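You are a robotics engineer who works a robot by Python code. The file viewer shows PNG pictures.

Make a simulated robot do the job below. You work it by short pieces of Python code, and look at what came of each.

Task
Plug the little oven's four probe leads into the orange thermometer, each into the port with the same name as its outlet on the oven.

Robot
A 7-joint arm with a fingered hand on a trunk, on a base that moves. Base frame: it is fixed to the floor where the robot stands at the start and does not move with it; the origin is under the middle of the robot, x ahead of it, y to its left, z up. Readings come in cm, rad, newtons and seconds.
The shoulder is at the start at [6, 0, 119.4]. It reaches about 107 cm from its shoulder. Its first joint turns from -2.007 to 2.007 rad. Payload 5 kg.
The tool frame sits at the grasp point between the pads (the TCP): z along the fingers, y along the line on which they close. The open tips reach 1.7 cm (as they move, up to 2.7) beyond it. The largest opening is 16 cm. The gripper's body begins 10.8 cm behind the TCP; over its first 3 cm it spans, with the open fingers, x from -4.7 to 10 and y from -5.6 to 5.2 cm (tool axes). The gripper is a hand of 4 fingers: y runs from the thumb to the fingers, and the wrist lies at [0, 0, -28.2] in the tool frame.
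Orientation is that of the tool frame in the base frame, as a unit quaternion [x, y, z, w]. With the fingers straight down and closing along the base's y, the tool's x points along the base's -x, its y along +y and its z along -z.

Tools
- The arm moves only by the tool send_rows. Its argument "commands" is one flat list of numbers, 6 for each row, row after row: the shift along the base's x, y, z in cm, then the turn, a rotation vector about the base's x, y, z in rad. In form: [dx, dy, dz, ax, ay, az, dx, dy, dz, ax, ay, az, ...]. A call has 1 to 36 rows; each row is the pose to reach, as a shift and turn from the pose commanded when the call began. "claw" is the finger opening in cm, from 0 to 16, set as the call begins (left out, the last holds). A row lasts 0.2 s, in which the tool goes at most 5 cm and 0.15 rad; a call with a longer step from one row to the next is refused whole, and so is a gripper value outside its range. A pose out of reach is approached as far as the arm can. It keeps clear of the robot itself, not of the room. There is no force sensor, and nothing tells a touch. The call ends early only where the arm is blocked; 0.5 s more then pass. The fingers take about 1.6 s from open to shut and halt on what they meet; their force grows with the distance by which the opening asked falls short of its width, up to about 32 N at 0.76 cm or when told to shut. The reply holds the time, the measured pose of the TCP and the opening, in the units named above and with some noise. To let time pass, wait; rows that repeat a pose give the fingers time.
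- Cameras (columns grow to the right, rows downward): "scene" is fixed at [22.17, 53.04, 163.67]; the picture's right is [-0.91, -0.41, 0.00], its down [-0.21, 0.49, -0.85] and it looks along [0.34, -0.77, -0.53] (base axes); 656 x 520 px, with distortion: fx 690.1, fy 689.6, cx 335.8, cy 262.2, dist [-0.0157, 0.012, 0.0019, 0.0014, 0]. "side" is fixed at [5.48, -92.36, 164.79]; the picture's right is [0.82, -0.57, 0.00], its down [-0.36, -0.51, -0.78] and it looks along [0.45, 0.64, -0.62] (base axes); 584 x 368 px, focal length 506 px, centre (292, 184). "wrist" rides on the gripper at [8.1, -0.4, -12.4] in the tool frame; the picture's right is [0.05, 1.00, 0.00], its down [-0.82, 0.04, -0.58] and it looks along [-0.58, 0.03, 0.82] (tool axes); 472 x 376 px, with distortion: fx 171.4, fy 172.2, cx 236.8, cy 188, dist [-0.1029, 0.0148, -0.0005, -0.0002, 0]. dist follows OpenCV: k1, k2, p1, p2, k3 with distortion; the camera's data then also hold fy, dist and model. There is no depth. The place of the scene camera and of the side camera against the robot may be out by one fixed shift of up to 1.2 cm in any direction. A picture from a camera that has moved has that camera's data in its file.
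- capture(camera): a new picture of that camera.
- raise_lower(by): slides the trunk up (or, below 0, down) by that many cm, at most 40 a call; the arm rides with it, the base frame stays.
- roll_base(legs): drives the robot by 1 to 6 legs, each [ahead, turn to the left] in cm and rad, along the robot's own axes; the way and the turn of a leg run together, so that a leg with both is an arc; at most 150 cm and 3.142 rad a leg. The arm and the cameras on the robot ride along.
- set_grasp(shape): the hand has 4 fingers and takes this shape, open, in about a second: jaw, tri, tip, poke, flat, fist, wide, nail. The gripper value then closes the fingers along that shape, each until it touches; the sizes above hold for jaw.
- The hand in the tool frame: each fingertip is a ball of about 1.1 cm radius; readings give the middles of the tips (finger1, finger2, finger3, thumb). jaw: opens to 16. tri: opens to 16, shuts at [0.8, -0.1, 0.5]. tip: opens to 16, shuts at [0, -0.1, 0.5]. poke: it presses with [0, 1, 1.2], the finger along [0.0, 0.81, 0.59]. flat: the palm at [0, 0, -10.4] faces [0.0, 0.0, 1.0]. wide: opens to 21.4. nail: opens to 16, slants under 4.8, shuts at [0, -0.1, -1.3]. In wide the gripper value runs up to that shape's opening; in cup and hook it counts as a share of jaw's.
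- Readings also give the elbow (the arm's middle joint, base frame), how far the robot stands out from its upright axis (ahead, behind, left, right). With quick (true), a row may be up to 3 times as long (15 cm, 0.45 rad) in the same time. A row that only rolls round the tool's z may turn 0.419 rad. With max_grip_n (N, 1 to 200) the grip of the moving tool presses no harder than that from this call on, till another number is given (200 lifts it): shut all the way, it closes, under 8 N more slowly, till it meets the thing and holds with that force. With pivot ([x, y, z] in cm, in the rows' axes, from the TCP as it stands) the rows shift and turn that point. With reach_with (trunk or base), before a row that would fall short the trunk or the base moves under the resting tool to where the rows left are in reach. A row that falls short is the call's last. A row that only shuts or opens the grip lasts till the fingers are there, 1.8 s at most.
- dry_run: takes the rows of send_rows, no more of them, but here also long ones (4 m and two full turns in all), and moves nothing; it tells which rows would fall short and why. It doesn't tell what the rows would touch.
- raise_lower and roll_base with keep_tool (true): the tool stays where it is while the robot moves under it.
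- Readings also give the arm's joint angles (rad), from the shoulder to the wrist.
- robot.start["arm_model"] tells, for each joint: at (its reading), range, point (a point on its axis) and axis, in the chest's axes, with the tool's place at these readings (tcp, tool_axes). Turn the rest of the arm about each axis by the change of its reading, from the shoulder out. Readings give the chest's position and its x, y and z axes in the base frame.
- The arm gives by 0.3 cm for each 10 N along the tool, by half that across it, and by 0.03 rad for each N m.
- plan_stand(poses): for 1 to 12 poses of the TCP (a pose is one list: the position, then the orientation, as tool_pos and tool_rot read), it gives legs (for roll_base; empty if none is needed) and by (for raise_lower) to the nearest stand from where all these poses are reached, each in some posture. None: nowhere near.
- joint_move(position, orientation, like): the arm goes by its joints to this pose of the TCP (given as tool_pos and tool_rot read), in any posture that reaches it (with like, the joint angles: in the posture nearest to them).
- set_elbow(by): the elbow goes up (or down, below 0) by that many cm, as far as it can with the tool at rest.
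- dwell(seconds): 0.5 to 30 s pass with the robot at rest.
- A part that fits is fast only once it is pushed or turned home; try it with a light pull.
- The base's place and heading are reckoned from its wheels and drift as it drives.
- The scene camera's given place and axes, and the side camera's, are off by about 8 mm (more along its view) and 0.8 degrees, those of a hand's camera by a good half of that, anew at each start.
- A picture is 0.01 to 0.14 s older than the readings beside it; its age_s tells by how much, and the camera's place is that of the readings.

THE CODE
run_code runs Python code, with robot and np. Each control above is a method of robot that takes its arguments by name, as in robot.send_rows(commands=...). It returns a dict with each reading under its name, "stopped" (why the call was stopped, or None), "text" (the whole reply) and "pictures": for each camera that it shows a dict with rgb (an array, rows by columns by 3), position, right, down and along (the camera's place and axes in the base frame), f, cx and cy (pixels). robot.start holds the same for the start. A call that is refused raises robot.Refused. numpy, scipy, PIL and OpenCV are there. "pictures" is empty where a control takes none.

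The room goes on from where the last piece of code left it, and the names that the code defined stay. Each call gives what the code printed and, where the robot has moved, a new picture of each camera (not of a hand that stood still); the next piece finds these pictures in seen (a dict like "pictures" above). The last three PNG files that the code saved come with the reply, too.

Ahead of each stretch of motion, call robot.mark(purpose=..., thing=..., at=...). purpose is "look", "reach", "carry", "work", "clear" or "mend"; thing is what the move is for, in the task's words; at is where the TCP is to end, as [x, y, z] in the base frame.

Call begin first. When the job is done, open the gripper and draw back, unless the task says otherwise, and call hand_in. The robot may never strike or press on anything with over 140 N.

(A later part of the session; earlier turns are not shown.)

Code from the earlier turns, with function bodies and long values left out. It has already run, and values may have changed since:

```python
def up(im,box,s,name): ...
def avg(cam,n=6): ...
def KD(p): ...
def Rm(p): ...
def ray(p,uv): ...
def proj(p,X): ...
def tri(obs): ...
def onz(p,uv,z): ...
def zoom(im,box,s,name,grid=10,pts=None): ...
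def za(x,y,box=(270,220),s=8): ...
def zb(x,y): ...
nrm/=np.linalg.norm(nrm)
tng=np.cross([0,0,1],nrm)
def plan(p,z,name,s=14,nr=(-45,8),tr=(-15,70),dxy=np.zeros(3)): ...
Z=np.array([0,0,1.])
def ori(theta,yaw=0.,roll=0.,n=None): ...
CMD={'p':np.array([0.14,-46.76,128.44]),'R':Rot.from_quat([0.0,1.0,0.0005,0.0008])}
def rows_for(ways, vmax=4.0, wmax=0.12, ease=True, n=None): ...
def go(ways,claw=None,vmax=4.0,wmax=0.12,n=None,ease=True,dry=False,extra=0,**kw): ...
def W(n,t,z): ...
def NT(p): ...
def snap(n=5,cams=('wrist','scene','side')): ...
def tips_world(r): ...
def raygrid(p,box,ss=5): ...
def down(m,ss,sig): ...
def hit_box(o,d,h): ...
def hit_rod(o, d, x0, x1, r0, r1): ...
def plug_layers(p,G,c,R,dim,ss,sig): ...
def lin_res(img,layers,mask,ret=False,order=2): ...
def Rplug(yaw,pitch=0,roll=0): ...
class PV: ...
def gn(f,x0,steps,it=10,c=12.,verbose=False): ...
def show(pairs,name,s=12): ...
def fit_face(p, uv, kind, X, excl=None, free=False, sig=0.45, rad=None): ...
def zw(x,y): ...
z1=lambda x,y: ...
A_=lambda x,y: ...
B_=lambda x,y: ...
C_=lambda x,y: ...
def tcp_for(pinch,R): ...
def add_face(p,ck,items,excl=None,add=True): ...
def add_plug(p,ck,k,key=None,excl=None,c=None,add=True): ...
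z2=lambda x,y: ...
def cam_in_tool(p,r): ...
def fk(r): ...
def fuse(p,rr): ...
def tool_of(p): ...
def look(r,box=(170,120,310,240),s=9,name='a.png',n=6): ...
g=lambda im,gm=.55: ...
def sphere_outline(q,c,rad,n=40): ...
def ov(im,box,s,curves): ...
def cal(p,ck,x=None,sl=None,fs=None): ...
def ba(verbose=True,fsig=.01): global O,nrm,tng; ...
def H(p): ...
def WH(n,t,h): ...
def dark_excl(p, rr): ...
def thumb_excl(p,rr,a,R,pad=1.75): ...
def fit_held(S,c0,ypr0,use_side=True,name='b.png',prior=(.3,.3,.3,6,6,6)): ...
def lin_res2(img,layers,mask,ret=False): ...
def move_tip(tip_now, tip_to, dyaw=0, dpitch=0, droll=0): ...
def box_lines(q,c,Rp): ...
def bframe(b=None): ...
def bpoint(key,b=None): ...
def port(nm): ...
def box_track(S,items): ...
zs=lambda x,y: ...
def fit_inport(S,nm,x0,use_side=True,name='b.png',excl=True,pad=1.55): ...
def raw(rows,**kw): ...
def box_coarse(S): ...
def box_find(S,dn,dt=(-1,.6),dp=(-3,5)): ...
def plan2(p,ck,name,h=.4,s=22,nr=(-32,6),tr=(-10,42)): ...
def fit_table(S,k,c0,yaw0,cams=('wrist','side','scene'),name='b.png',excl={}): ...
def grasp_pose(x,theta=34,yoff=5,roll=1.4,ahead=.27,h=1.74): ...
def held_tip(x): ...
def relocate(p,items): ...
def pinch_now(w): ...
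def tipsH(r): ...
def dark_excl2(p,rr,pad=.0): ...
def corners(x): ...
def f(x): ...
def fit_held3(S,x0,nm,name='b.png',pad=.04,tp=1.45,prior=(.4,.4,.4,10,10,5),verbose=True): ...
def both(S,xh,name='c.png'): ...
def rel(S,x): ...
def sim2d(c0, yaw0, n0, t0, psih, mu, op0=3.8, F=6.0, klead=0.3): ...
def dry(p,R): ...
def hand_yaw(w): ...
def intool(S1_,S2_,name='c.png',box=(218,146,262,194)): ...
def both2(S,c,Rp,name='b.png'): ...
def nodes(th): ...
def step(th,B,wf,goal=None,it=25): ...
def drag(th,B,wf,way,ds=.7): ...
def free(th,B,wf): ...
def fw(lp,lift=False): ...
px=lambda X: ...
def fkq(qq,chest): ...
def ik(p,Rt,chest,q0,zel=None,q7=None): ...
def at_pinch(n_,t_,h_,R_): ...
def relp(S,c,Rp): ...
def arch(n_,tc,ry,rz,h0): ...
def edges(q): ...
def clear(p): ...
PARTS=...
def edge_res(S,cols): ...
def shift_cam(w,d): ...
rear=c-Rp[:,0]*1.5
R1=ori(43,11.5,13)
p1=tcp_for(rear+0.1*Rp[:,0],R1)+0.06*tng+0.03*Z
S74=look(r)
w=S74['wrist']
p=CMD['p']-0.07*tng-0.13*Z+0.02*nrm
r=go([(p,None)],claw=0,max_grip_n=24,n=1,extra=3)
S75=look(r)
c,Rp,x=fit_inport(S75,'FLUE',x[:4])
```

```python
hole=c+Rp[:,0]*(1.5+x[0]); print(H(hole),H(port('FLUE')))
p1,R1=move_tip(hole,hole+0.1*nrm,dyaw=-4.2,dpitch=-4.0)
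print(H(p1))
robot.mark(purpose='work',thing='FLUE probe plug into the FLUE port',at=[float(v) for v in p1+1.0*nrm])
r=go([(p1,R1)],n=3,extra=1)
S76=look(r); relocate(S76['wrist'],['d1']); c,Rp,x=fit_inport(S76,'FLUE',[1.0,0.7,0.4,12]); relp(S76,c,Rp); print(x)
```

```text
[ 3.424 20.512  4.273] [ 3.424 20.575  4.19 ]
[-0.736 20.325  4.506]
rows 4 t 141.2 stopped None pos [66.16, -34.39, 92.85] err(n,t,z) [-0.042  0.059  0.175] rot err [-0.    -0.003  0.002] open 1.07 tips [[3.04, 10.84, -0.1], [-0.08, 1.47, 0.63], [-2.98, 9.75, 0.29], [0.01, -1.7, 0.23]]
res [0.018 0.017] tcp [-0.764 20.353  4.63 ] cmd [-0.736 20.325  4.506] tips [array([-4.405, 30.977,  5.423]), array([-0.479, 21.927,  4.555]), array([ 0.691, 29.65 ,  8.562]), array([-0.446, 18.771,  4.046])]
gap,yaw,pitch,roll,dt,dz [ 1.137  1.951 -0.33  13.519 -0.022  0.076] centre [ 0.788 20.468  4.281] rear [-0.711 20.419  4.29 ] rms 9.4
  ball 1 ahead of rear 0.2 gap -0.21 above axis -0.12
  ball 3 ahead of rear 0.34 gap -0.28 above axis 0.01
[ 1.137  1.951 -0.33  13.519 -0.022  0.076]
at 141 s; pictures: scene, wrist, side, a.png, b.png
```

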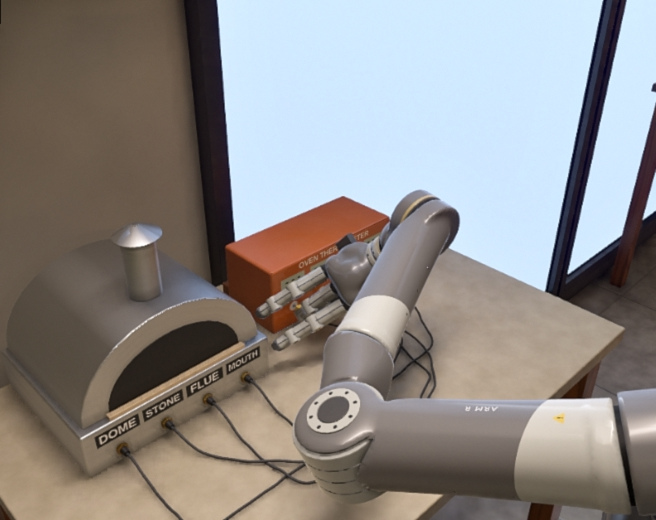

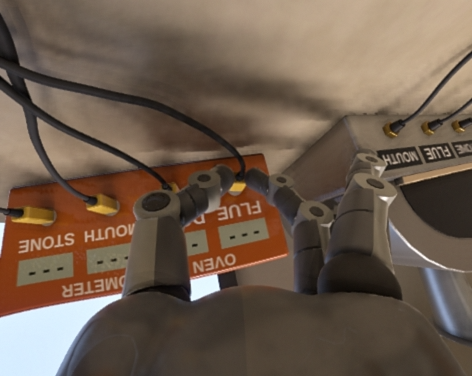

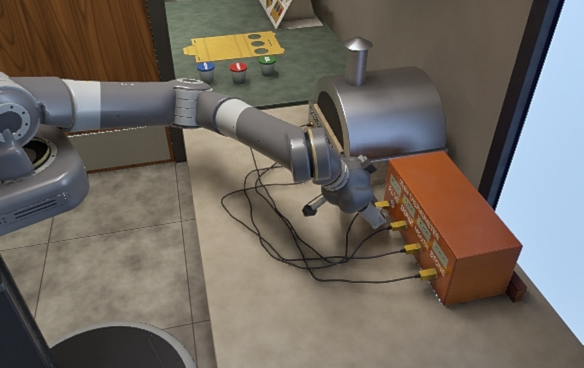

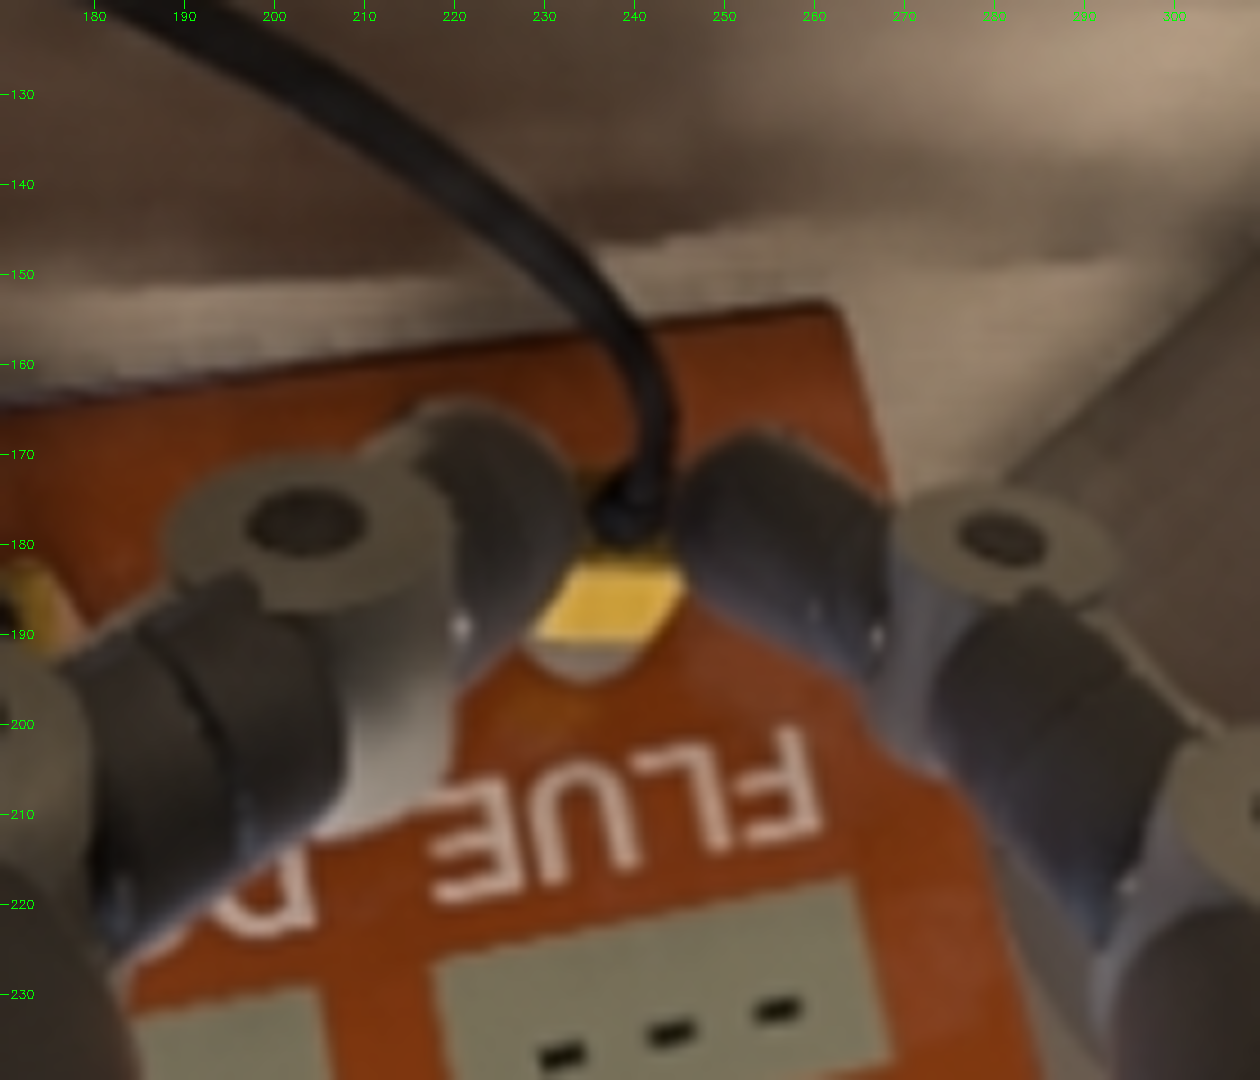

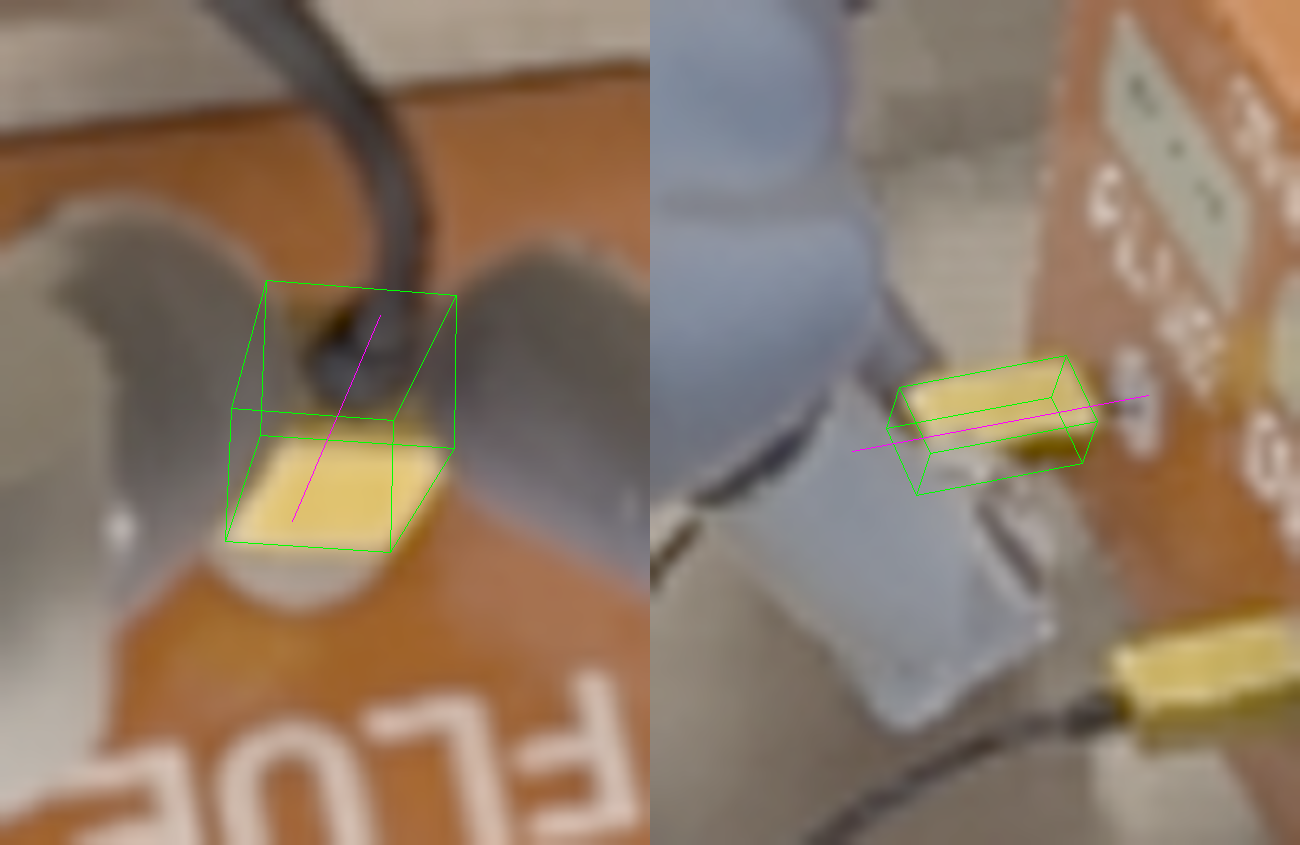

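```python
p=CMD['p']+(1.12+0.78)*nrm+0.08*tng-0.04*Z
r=go([(p,None)],n=6,extra=2)
S77=look(r); relocate(S77['wrist'],['d1']); c,Rp,x=fit_inport(S77,'FLUE',[0.1,0.7,0.0,12]); relp(S77,c,Rp); print(x)
```

```text
rows 8 t 143.0 stopped None pos [67.18, -34.84, 92.72] err(n,t,z) [-0.829 -0.08   0.085] rot err [ 0.001  0.006 -0.004] open 1.08 tips [[3.04, 10.84, -0.1], [-0.08, 1.47, 0.63], [-2.94, 9.57, 0.38], [-0.09, -1.54, 0.31]]
res [0.023 0.026] tcp [ 0.382 20.323  4.515] cmd [ 1.164 20.405  4.466] tips [array([-3.249, 30.949,  5.325]), array([ 0.666, 21.897,  4.435]), array([ 1.915, 29.477,  8.286]), array([ 0.805, 18.909,  3.968])]
gap,yaw,pitch,roll,dt,dz [ 0.067  1.35   1.274 13.331 -0.038  0.05 ] centre [ 1.857 20.503  4.205] rear [ 0.358 20.47   4.172] rms 7.1
  ball 1 ahead of rear 0.26 gap -0.29 above axis -0.1
  ball 3 ahead of rear 0.4 gap -0.36 above axis 0.01
[ 0.067  1.35   1.274 13.331 -0.038  0.05 ]
at 143 s; pictures: scene, wrist, side, a.png, b.png
```

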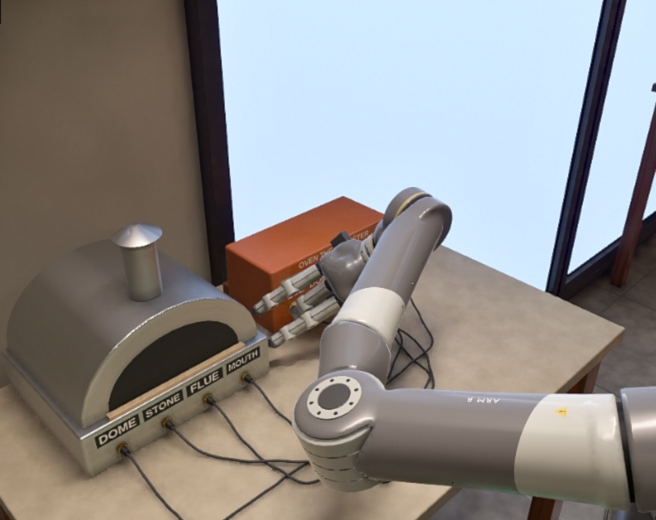

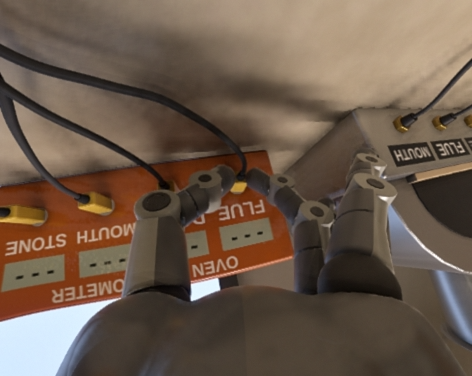

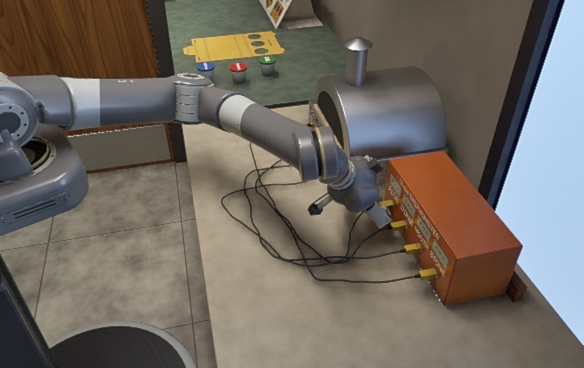

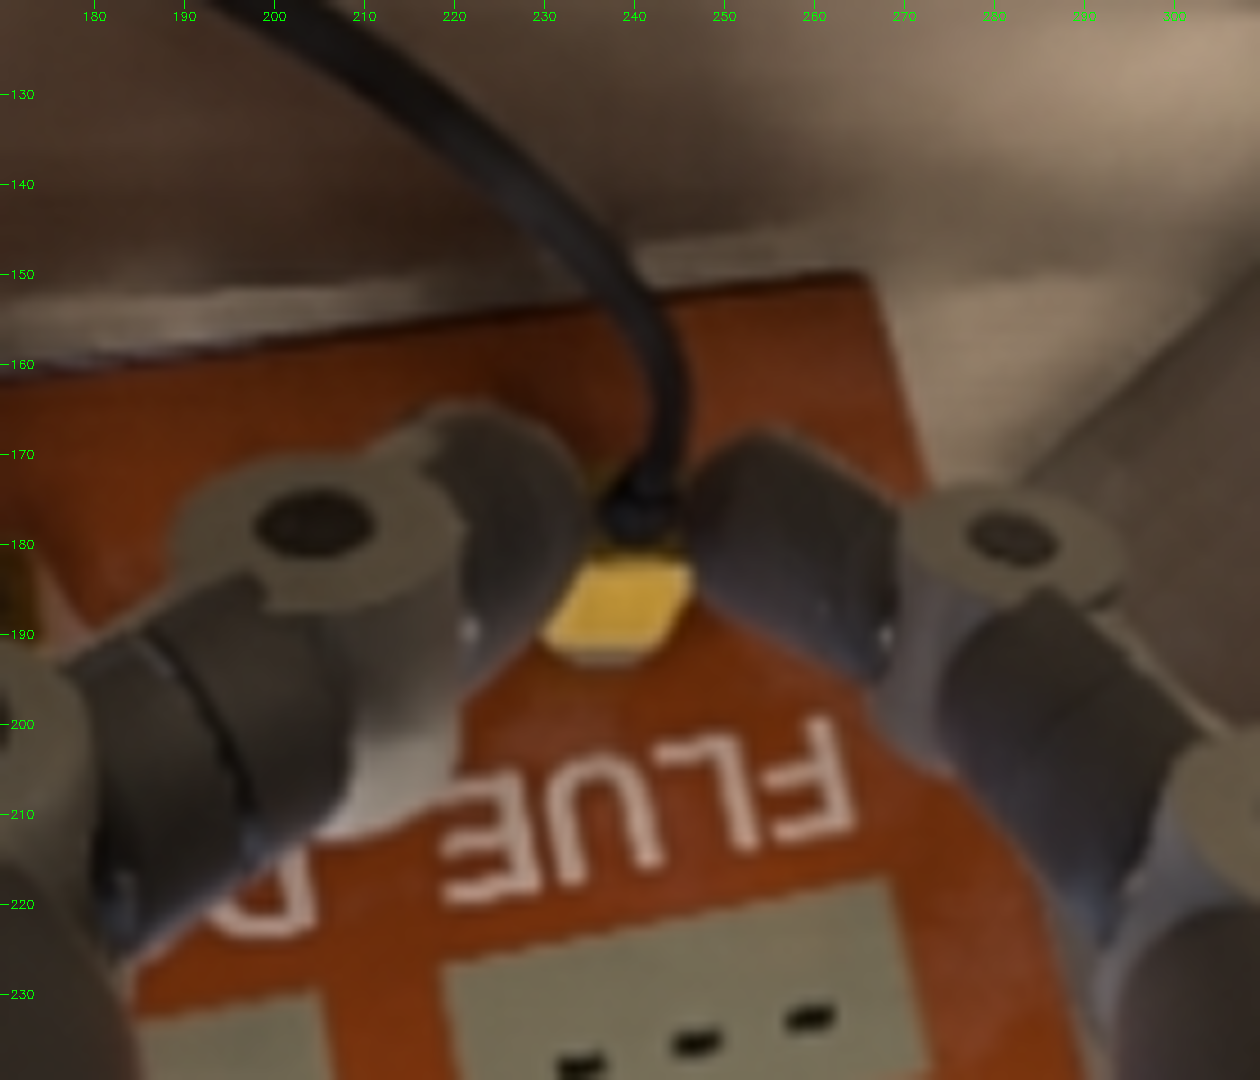

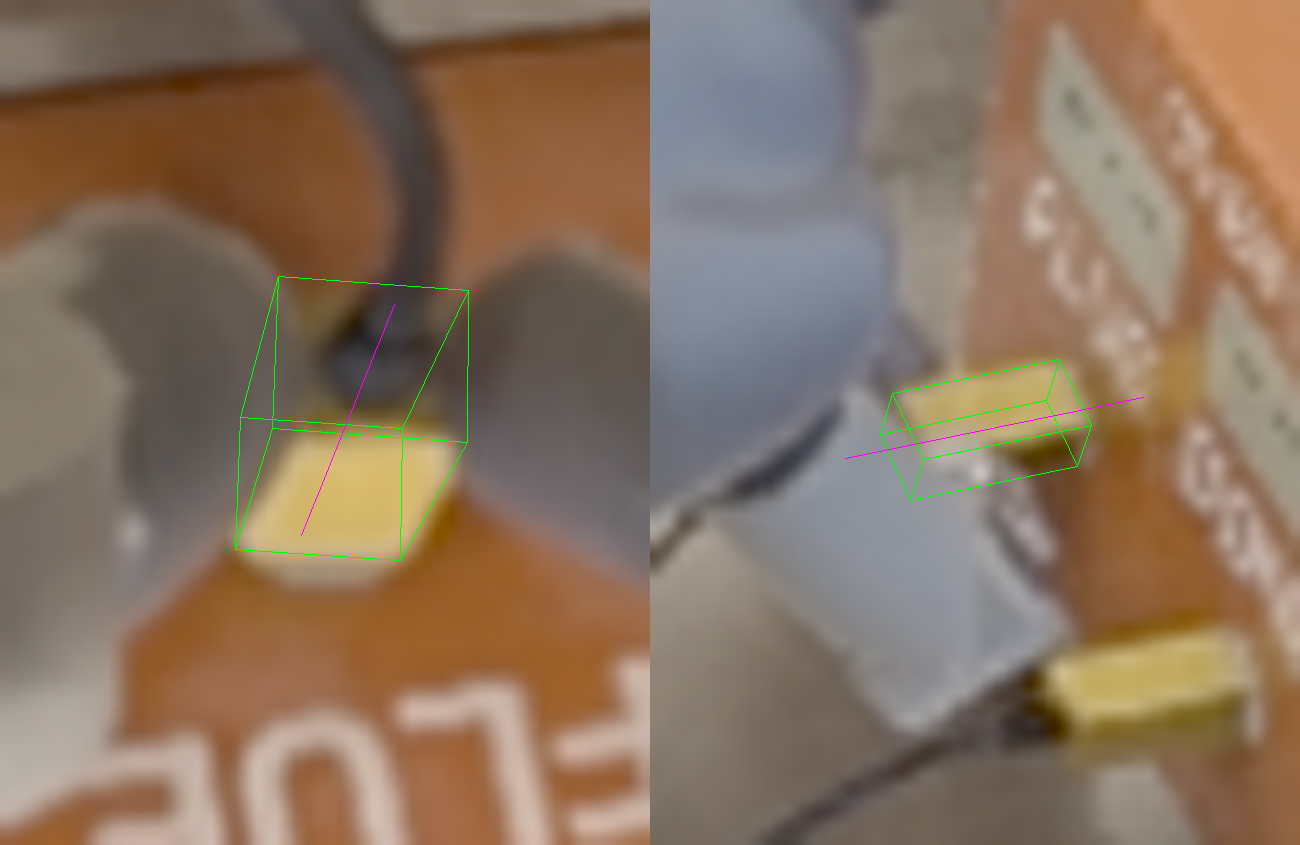

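```python
p=CMD['p']-1.2*nrm
robot.mark(purpose='work',thing='FLUE probe plug, light pull to check it holds',at=[float(v) for v in p])
r=go([(p,None)],n=3,extra=2)
S78=look(r); relocate(S78['wrist'],['d1']); c,Rp,x=fit_inport(S78,'FLUE',[0.1,0.7,0.0,12]); relp(S78,c,Rp); print(x)
```

```text
rows 5 t 144.1 stopped None pos [67.02, -34.75, 92.6] err(n,t,z) [ 0.19  -0.052 -0.035] rot err [ 0.002 -0.003  0.002] open 1.05 tips [[2.98, 10.71, -0.11], [-0.08, 1.47, 0.63], [-2.94, 9.57, 0.38], [-0.03, -1.67, 0.27]]
res [0.031 0.012] tcp [ 0.206 20.421  4.471] cmd [-0.036 20.405  4.466] tips [array([-3.388, 30.911,  5.272]), array([ 0.489, 21.995,  4.396]), array([ 1.694, 29.572,  8.268]), array([ 0.578, 18.876,  3.889])]
gap,yaw,pitch,roll,dt,dz [ 0.044  0.606  1.528 13.489 -0.007  0.014] centre [ 1.881 20.555  4.164] rear [ 0.382 20.541  4.124] rms 7.8
  ball 1 ahead of rear 0.05 gap -0.25 above axis -0.1
  ball 3 ahead of rear 0.24 gap -0.27 above axis 0.02
[ 0.044  0.606  1.528 13.489 -0.007  0.014]
at 144 s; pictures: scene, wrist, side, a.png, b.png
```

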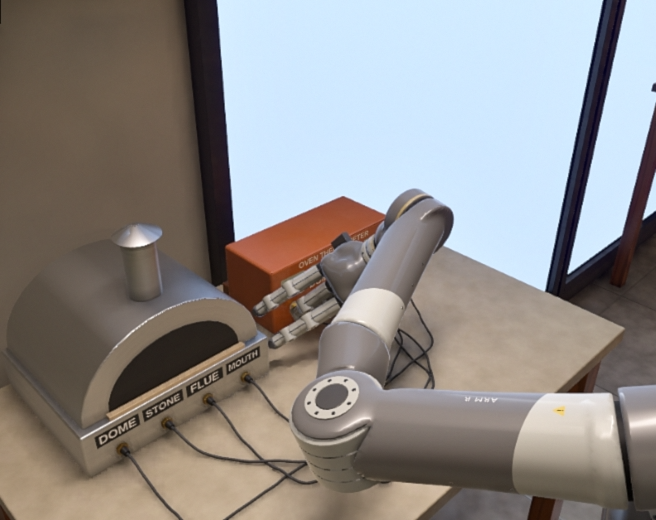

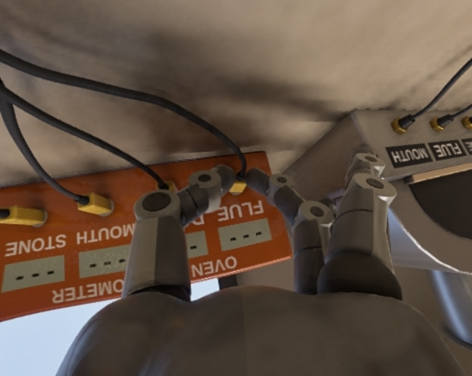

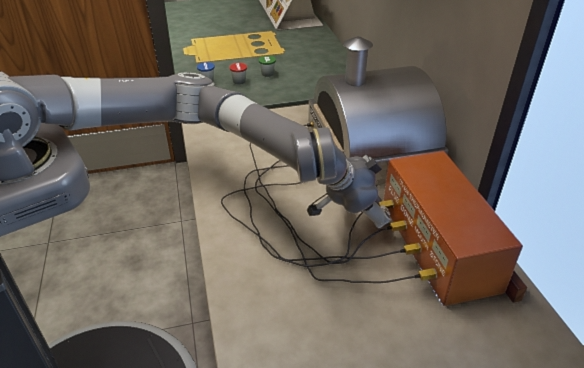

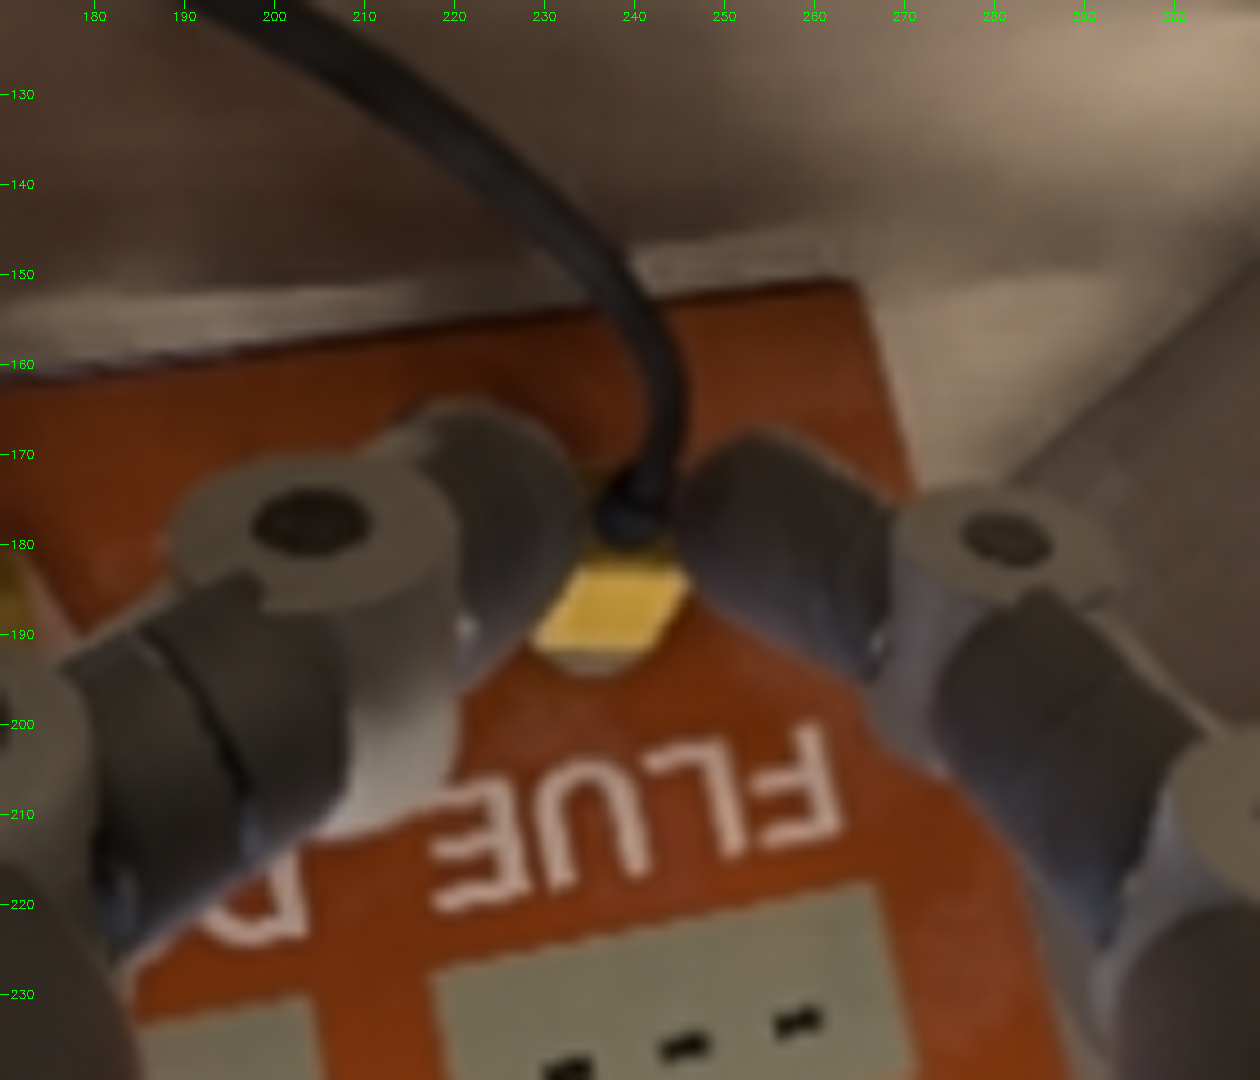

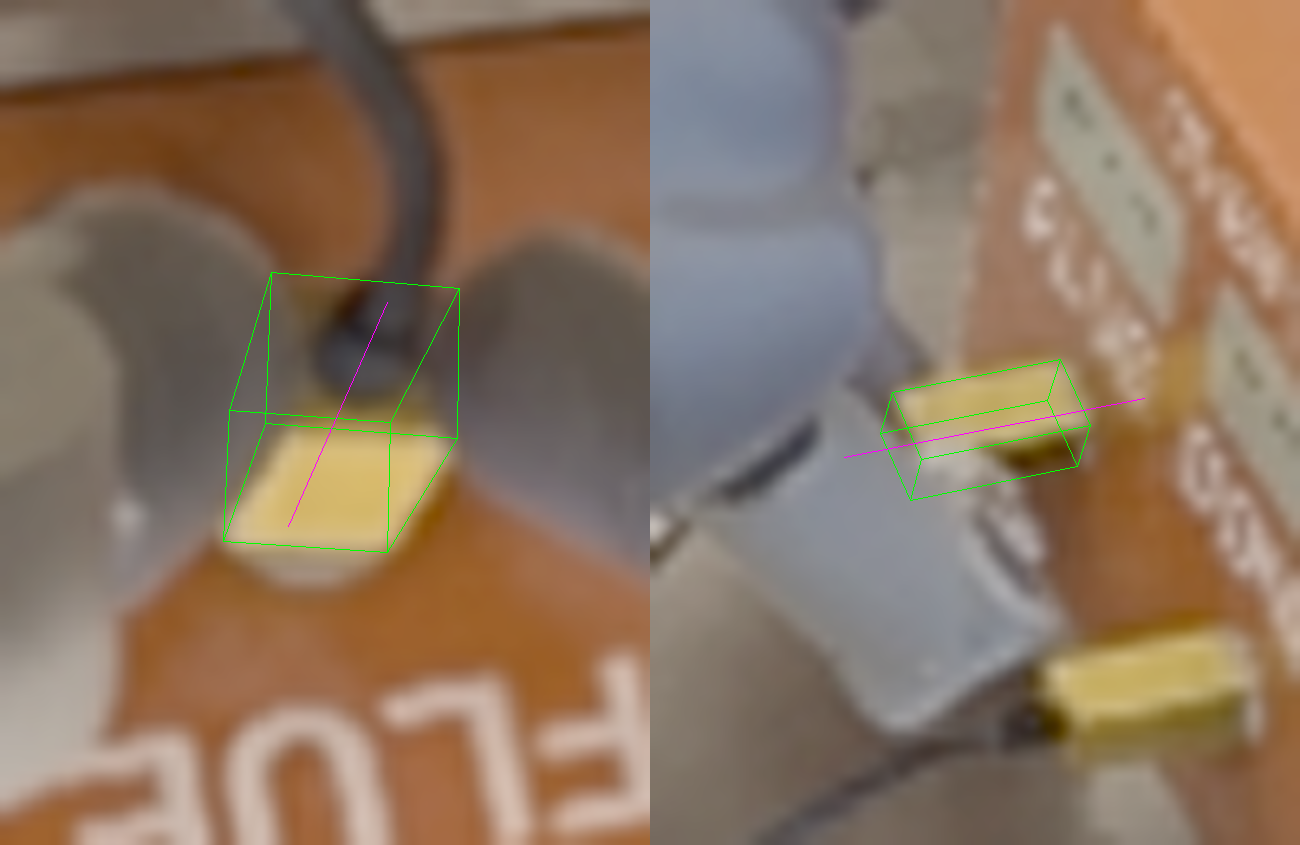

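```python
def clr(p,R,kind='open'):
    out={'oven':9,'box':9,'dome':9}
    who={}
    for q,rad in PARTS[kind]:
        d=clear(H(p+R.apply(q)))
        for k in d:
            if d[k]-rad<out[k]: out[k]=round(d[k]-rad,2); who[k]=q
    return out,who
p0=CMD['p'].copy();R0=CMD['R']
for d in [(0.15,0,0),(0.15,-.15,0),(0,0,0.5),(0,-.1,1.2),(-.3,-.2,2.3),(-1.5,-1,4),(-4,-2,7),(-10,-3,11)]:
    p=p0+d[0]*nrm+d[1]*tng+d[2]*Z
    print(d,clr(p,R0))
for q,rad in PARTS['open']: print(q,H(p0+R0.apply(q)))
```

```text
(0.15, 0, 0) ({'oven': np.float64(0.01), 'box': np.float64(2.19), 'dome': np.float64(-0.11)}, {'oven': (3, 12.45, -1.45), 'box': (0, -4.5, -1.3), 'dome': (0, -4.5, -1.3)})
(0.15, -0.15, 0) ({'oven': np.float64(0.05), 'box': np.float64(2.19), 'dome': np.float64(-0.26)}, {'oven': (3, 12.45, -1.45), 'box': (0, -4.5, -1.3), 'dome': (0, -4.5, -1.3)})
(0, 0, 0.5) ({'oven': np.float64(0.16), 'box': np.float64(2.34), 'dome': np.float64(-0.11)}, {'oven': (3, 12.45, -1.45), 'box': (0, -4.5, -1.3), 'dome': (0, -4.5, -1.3)})
(0, -0.1, 1.2) ({'oven': np.float64(0.32), 'box': np.float64(2.34), 'dome': np.float64(0.02)}, {'oven': (3, 12.45, -1.45), 'box': (0, -4.5, -1.3), 'dome': (0, -4.5, -1.3)})
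(-0.3, -0.2, 2.3) ({'oven': np.float64(1.25), 'box': np.float64(2.64), 'dome': np.float64(0.77)}, {'oven': (3, 12.45, -1.45), 'box': (0, -4.5, -1.3), 'dome': (0, -4.5, -1.3)})
(-1.5, -1, 4) ({'oven': np.float64(3.1), 'box': np.float64(3.84), 'dome': np.float64(2.4)}, {'oven': (-3, 12.45, -1.45), 'box': (0, -4.5, -1.3), 'dome': (0, -4.5, -1.3)})
(-4, -2, 7) ({'oven': np.float64(5.74), 'box': np.float64(6.34), 'dome': np.float64(6.16)}, {'oven': (-3, 12.45, -1.45), 'box': (0, -4.5, -1.3), 'dome': (0, -4.5, -1.3)})
(-10, -3, 11) ({'oven': 9, 'box': 9, 'dome': 9}, {})
(3, 12.45, -1.45) [-4.621 32.243  6.691]
(-3, 12.45, -1.45) [ 0.115 31.868 10.356]
(3, 11.5, -3.9) [-5.999 30.704  8.316]
(-3, 11.5, -3.9) [-1.263 30.329 11.98 ]
(0, -4.5, -1.3) [-0.337 15.732  4.377]
(0, -5.9, -3.9) [-1.758 13.721  6.008]
at 144 s; pictures: none, as the robot has not moved
```

```python
pend=p0-13*nrm-6*tng+13*Z
robot.mark(purpose='clear',thing='FLUE probe plug',at=[float(v) for v in pend])
def D(a,b,c_): return list(a*nrm+b*tng+c_*Z)+[0,0,0]
rows=np.array([D(.05,.05,0),D(.05,.08,.02),D(.02,.08,.12),D(-.1,.06,.55),D(-.35,0,1.35),D(-.8,-.25,2.5),D(-1.6,-.8,3.8),D(-2.5,-1.3,4.9)])
r=raw(rows,claw=1.9)
r=go([(pend,None)],claw=7,vmax=3.5)
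SE=snap(8)
from PIL import Image
def up(im,box,s): 
    I=Image.fromarray(np.clip(im,0,255).astype(np.uint8)).crop(box); return I.resize((I.width*s,I.height*s),Image.BICUBIC)
up(SE['side']['rgb'],(340,140,540,320),6).save('a.png')
up(SE['wrist']['rgb'],(0,0,472,376),3).save('b.png')
up(SE['scene']['rgb'],(60,180,480,520),3).save('c.png')
```

```text
t 146.8 None err [ 0.124 -0.025 -0.025] open 1.91 [[2.96, 11.94, -1.1], [-0.02, 1.97, 0.58], [-3.07, 12.24, -1.28], [-0.05, -2.1, 0.42]]
rows 7 t 148.7 stopped None pos [52.67, -35.52, 105.65] err(n,t,z) [0.045 0.14  0.015] rot err [-0.001 -0.005  0.002] open 6.95 tips [[3.01, 12.49, -1.54], [0.03, 4.49, 0.59], [-2.98, 12.41, -1.39], [-0.05, -4.67, 0.34]]
at 149 s; pictures: scene, wrist, side, a.png, b.png, c.png
```

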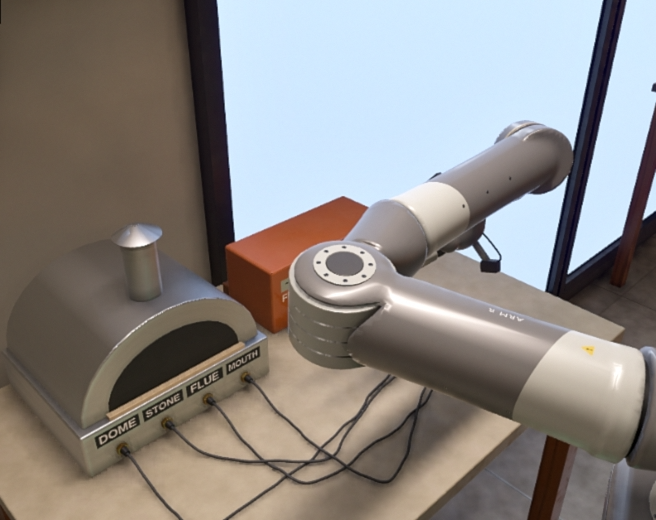

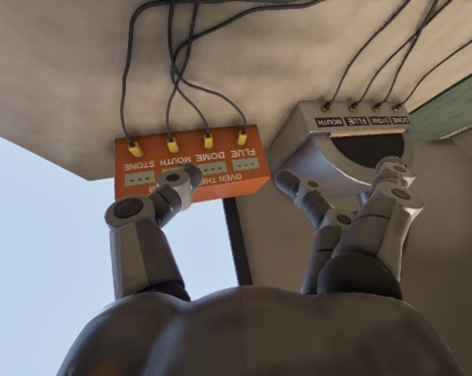

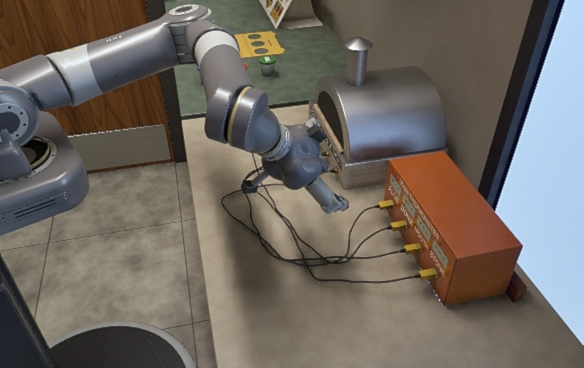

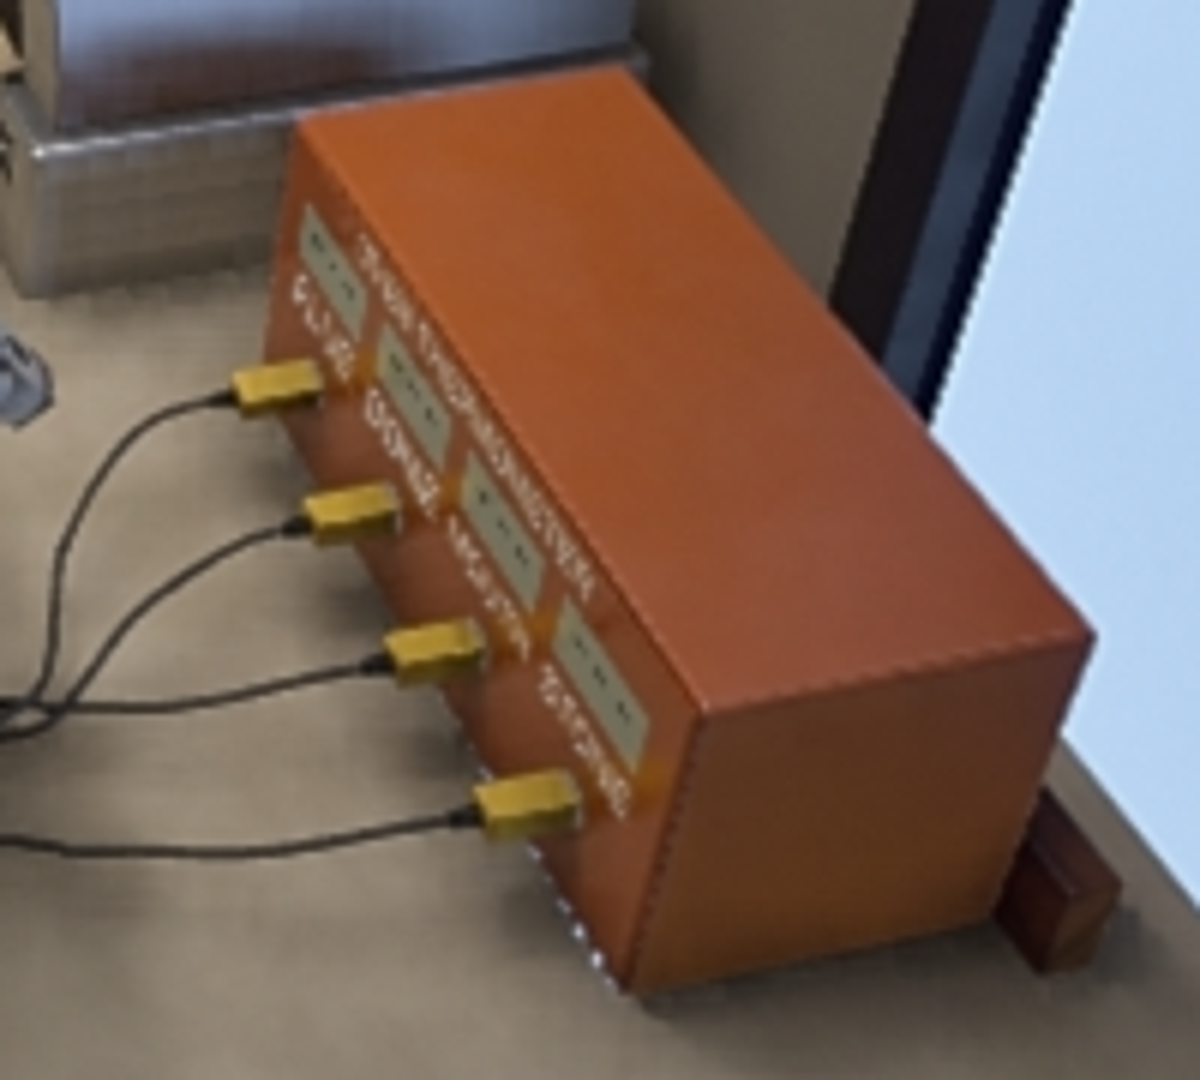

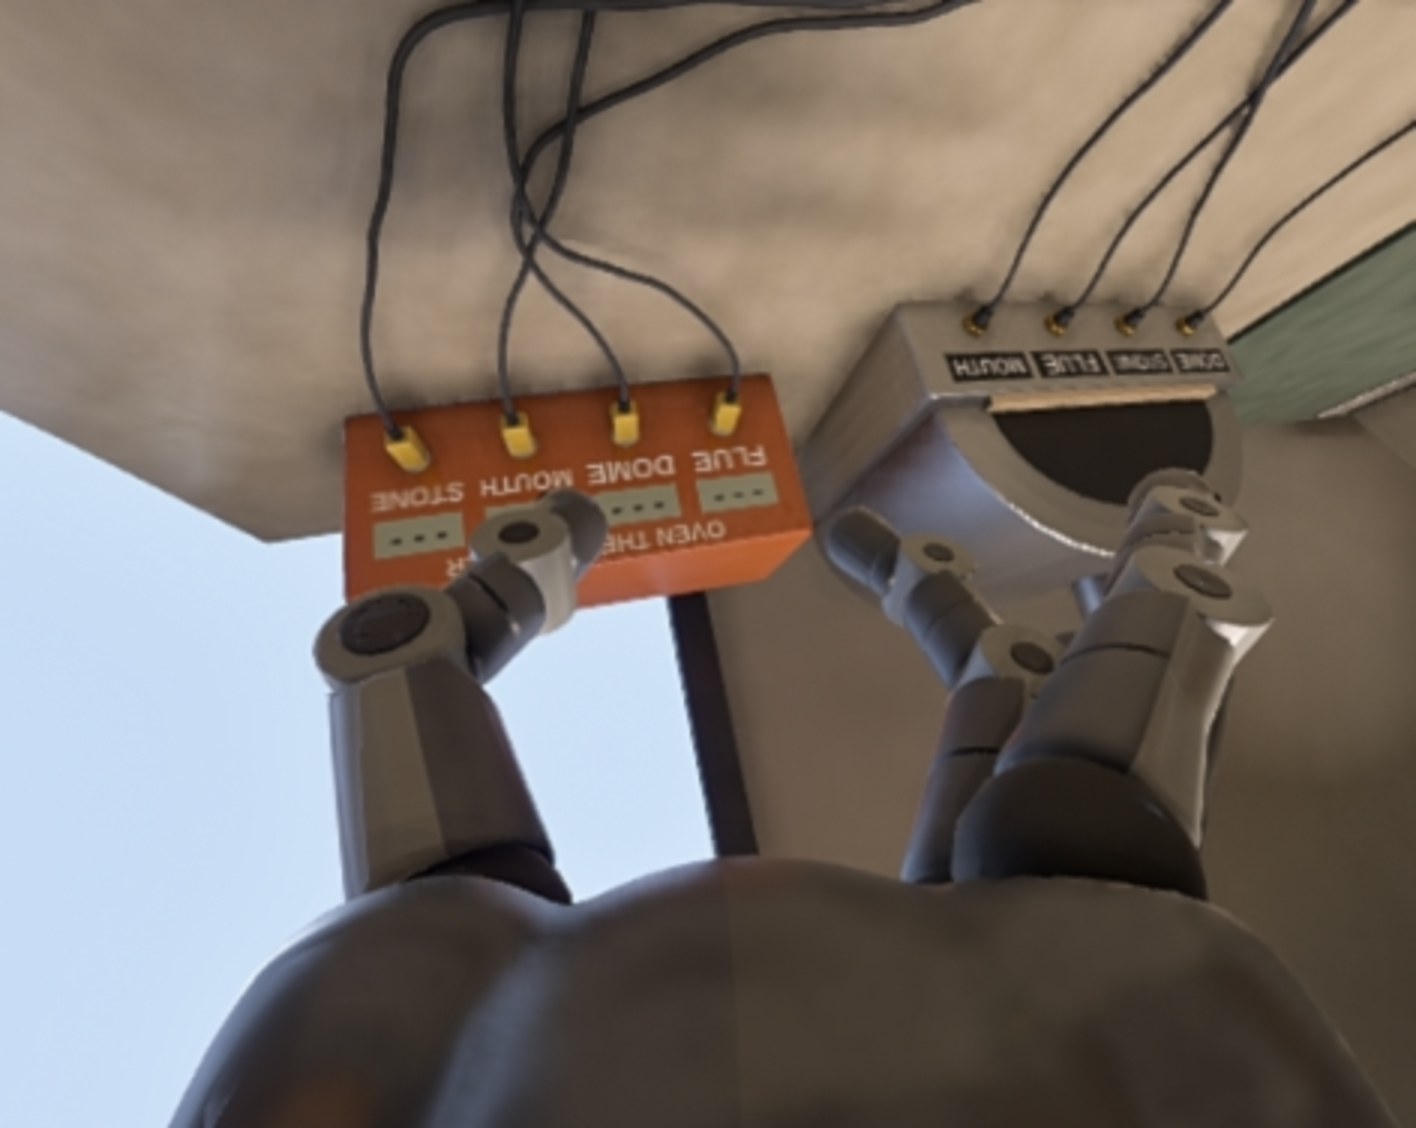

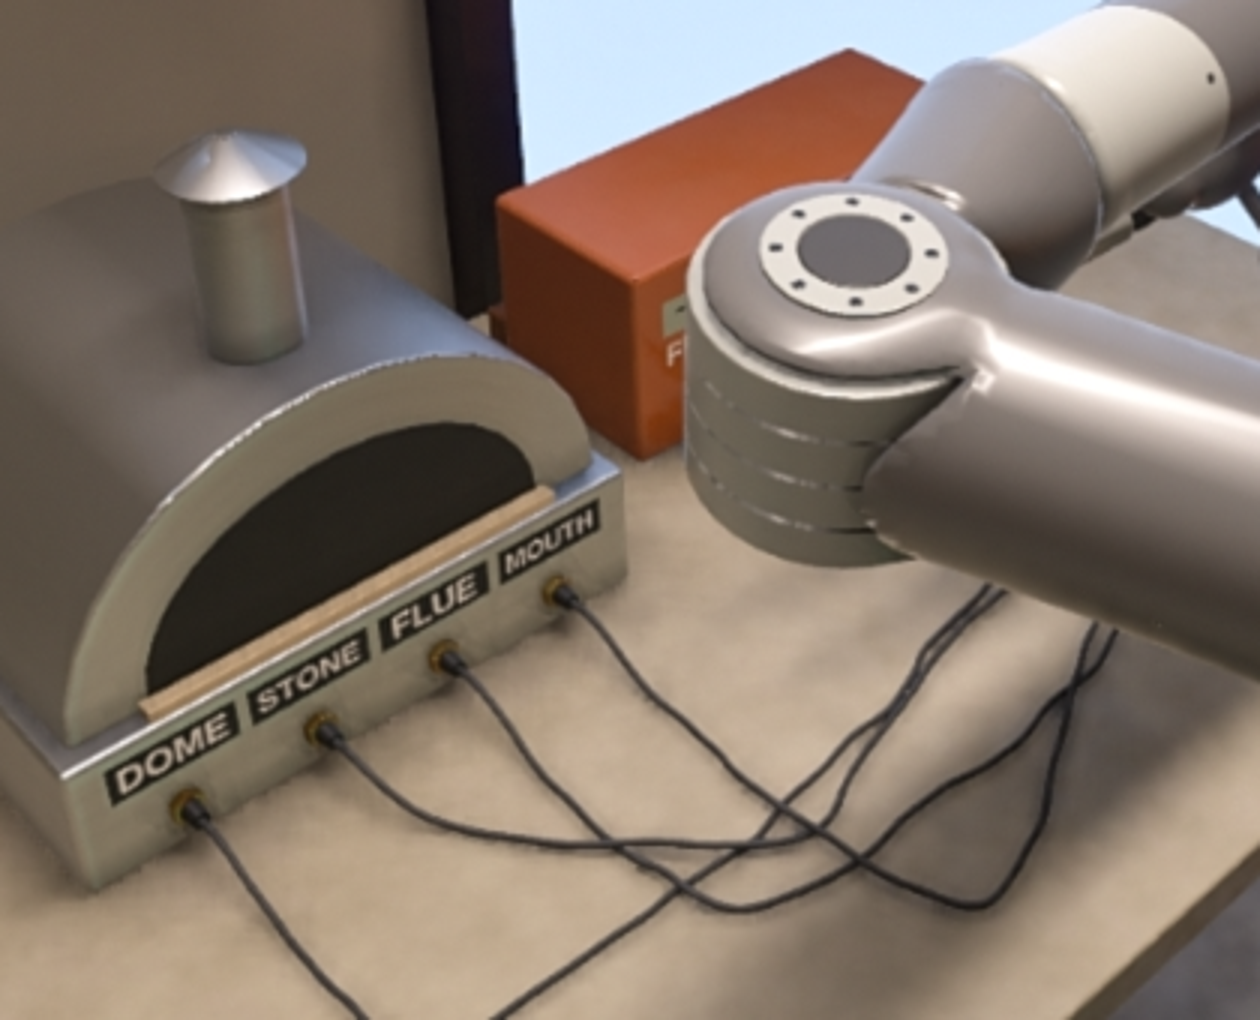

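```python
fuse(SE['wrist'],r)
try: relocate(SE['wrist'],['d1','d4'])
except Exception as e: print('reloc',e)
for nme in ['FLUE','DOME','MOUTH','STONE']:
    try:
        c_,R_,x_=fit_inport(SE,nme,[0.1,0,0,5]); print(nme,x_)
    except Exception as e: print(nme,e)
up(SE['side']['rgb'],(205,140,445,300),6).save('a.png')
up(robot.start['pictures']['side']['rgb'],(205,120,445,320),5).save('b.png')
up(robot.start['pictures']['scene']['rgb'],(60,250,560,520),3).save('c.png')
```

```text
res [ 0.135  0.003 -0.057  0.049] tcp [-13.041  14.594  17.601] cmd [-13.036  14.405  17.466] tips [array([-17.72 ,  26.441,  19.878]), array([-13.201,  19.079,  18.204]), array([-12.905,  26.037,  23.421]), array([-12.281,  10.17 ,  16.268])]
gap,yaw,pitch,roll,dt,dz [ 0.025 -1.113  2.293 10.481 -0.043  0.001] centre [ 1.901 20.564  4.13 ] rear [ 0.402 20.596  4.07 ] rms 11.3
FLUE [ 0.025 -1.113  2.293 10.481 -0.043  0.001]
gap,yaw,pitch,roll,dt,dz [ 0.068  1.428  1.262 -1.084  0.01  -0.007] centre [ 1.845 13.715  4.149] rear [ 0.346 13.681  4.116] rms 14.5
DOME [ 0.068  1.428  1.262 -1.084  0.01  -0.007]
gap,yaw,pitch,roll,dt,dz [ 0.062 -0.937  2.349 -1.433 -0.077  0.089] centre [1.84  6.86  4.215] rear [0.341 6.887 4.153] rms 12.3
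MOUTH [ 0.062 -0.937  2.349 -1.433 -0.077  0.089]
gap,yaw,pitch,roll,dt,dz [ 0.062 -1.428  1.632  0.753 -0.01   0.089] centre [1.828 0.106 4.234] rear [0.329 0.146 4.192] rms 12.7
STONE [ 0.062 -1.428  1.632  0.753 -0.01   0.089]
at 149 s; pictures: a.png, b.png, c.png
```

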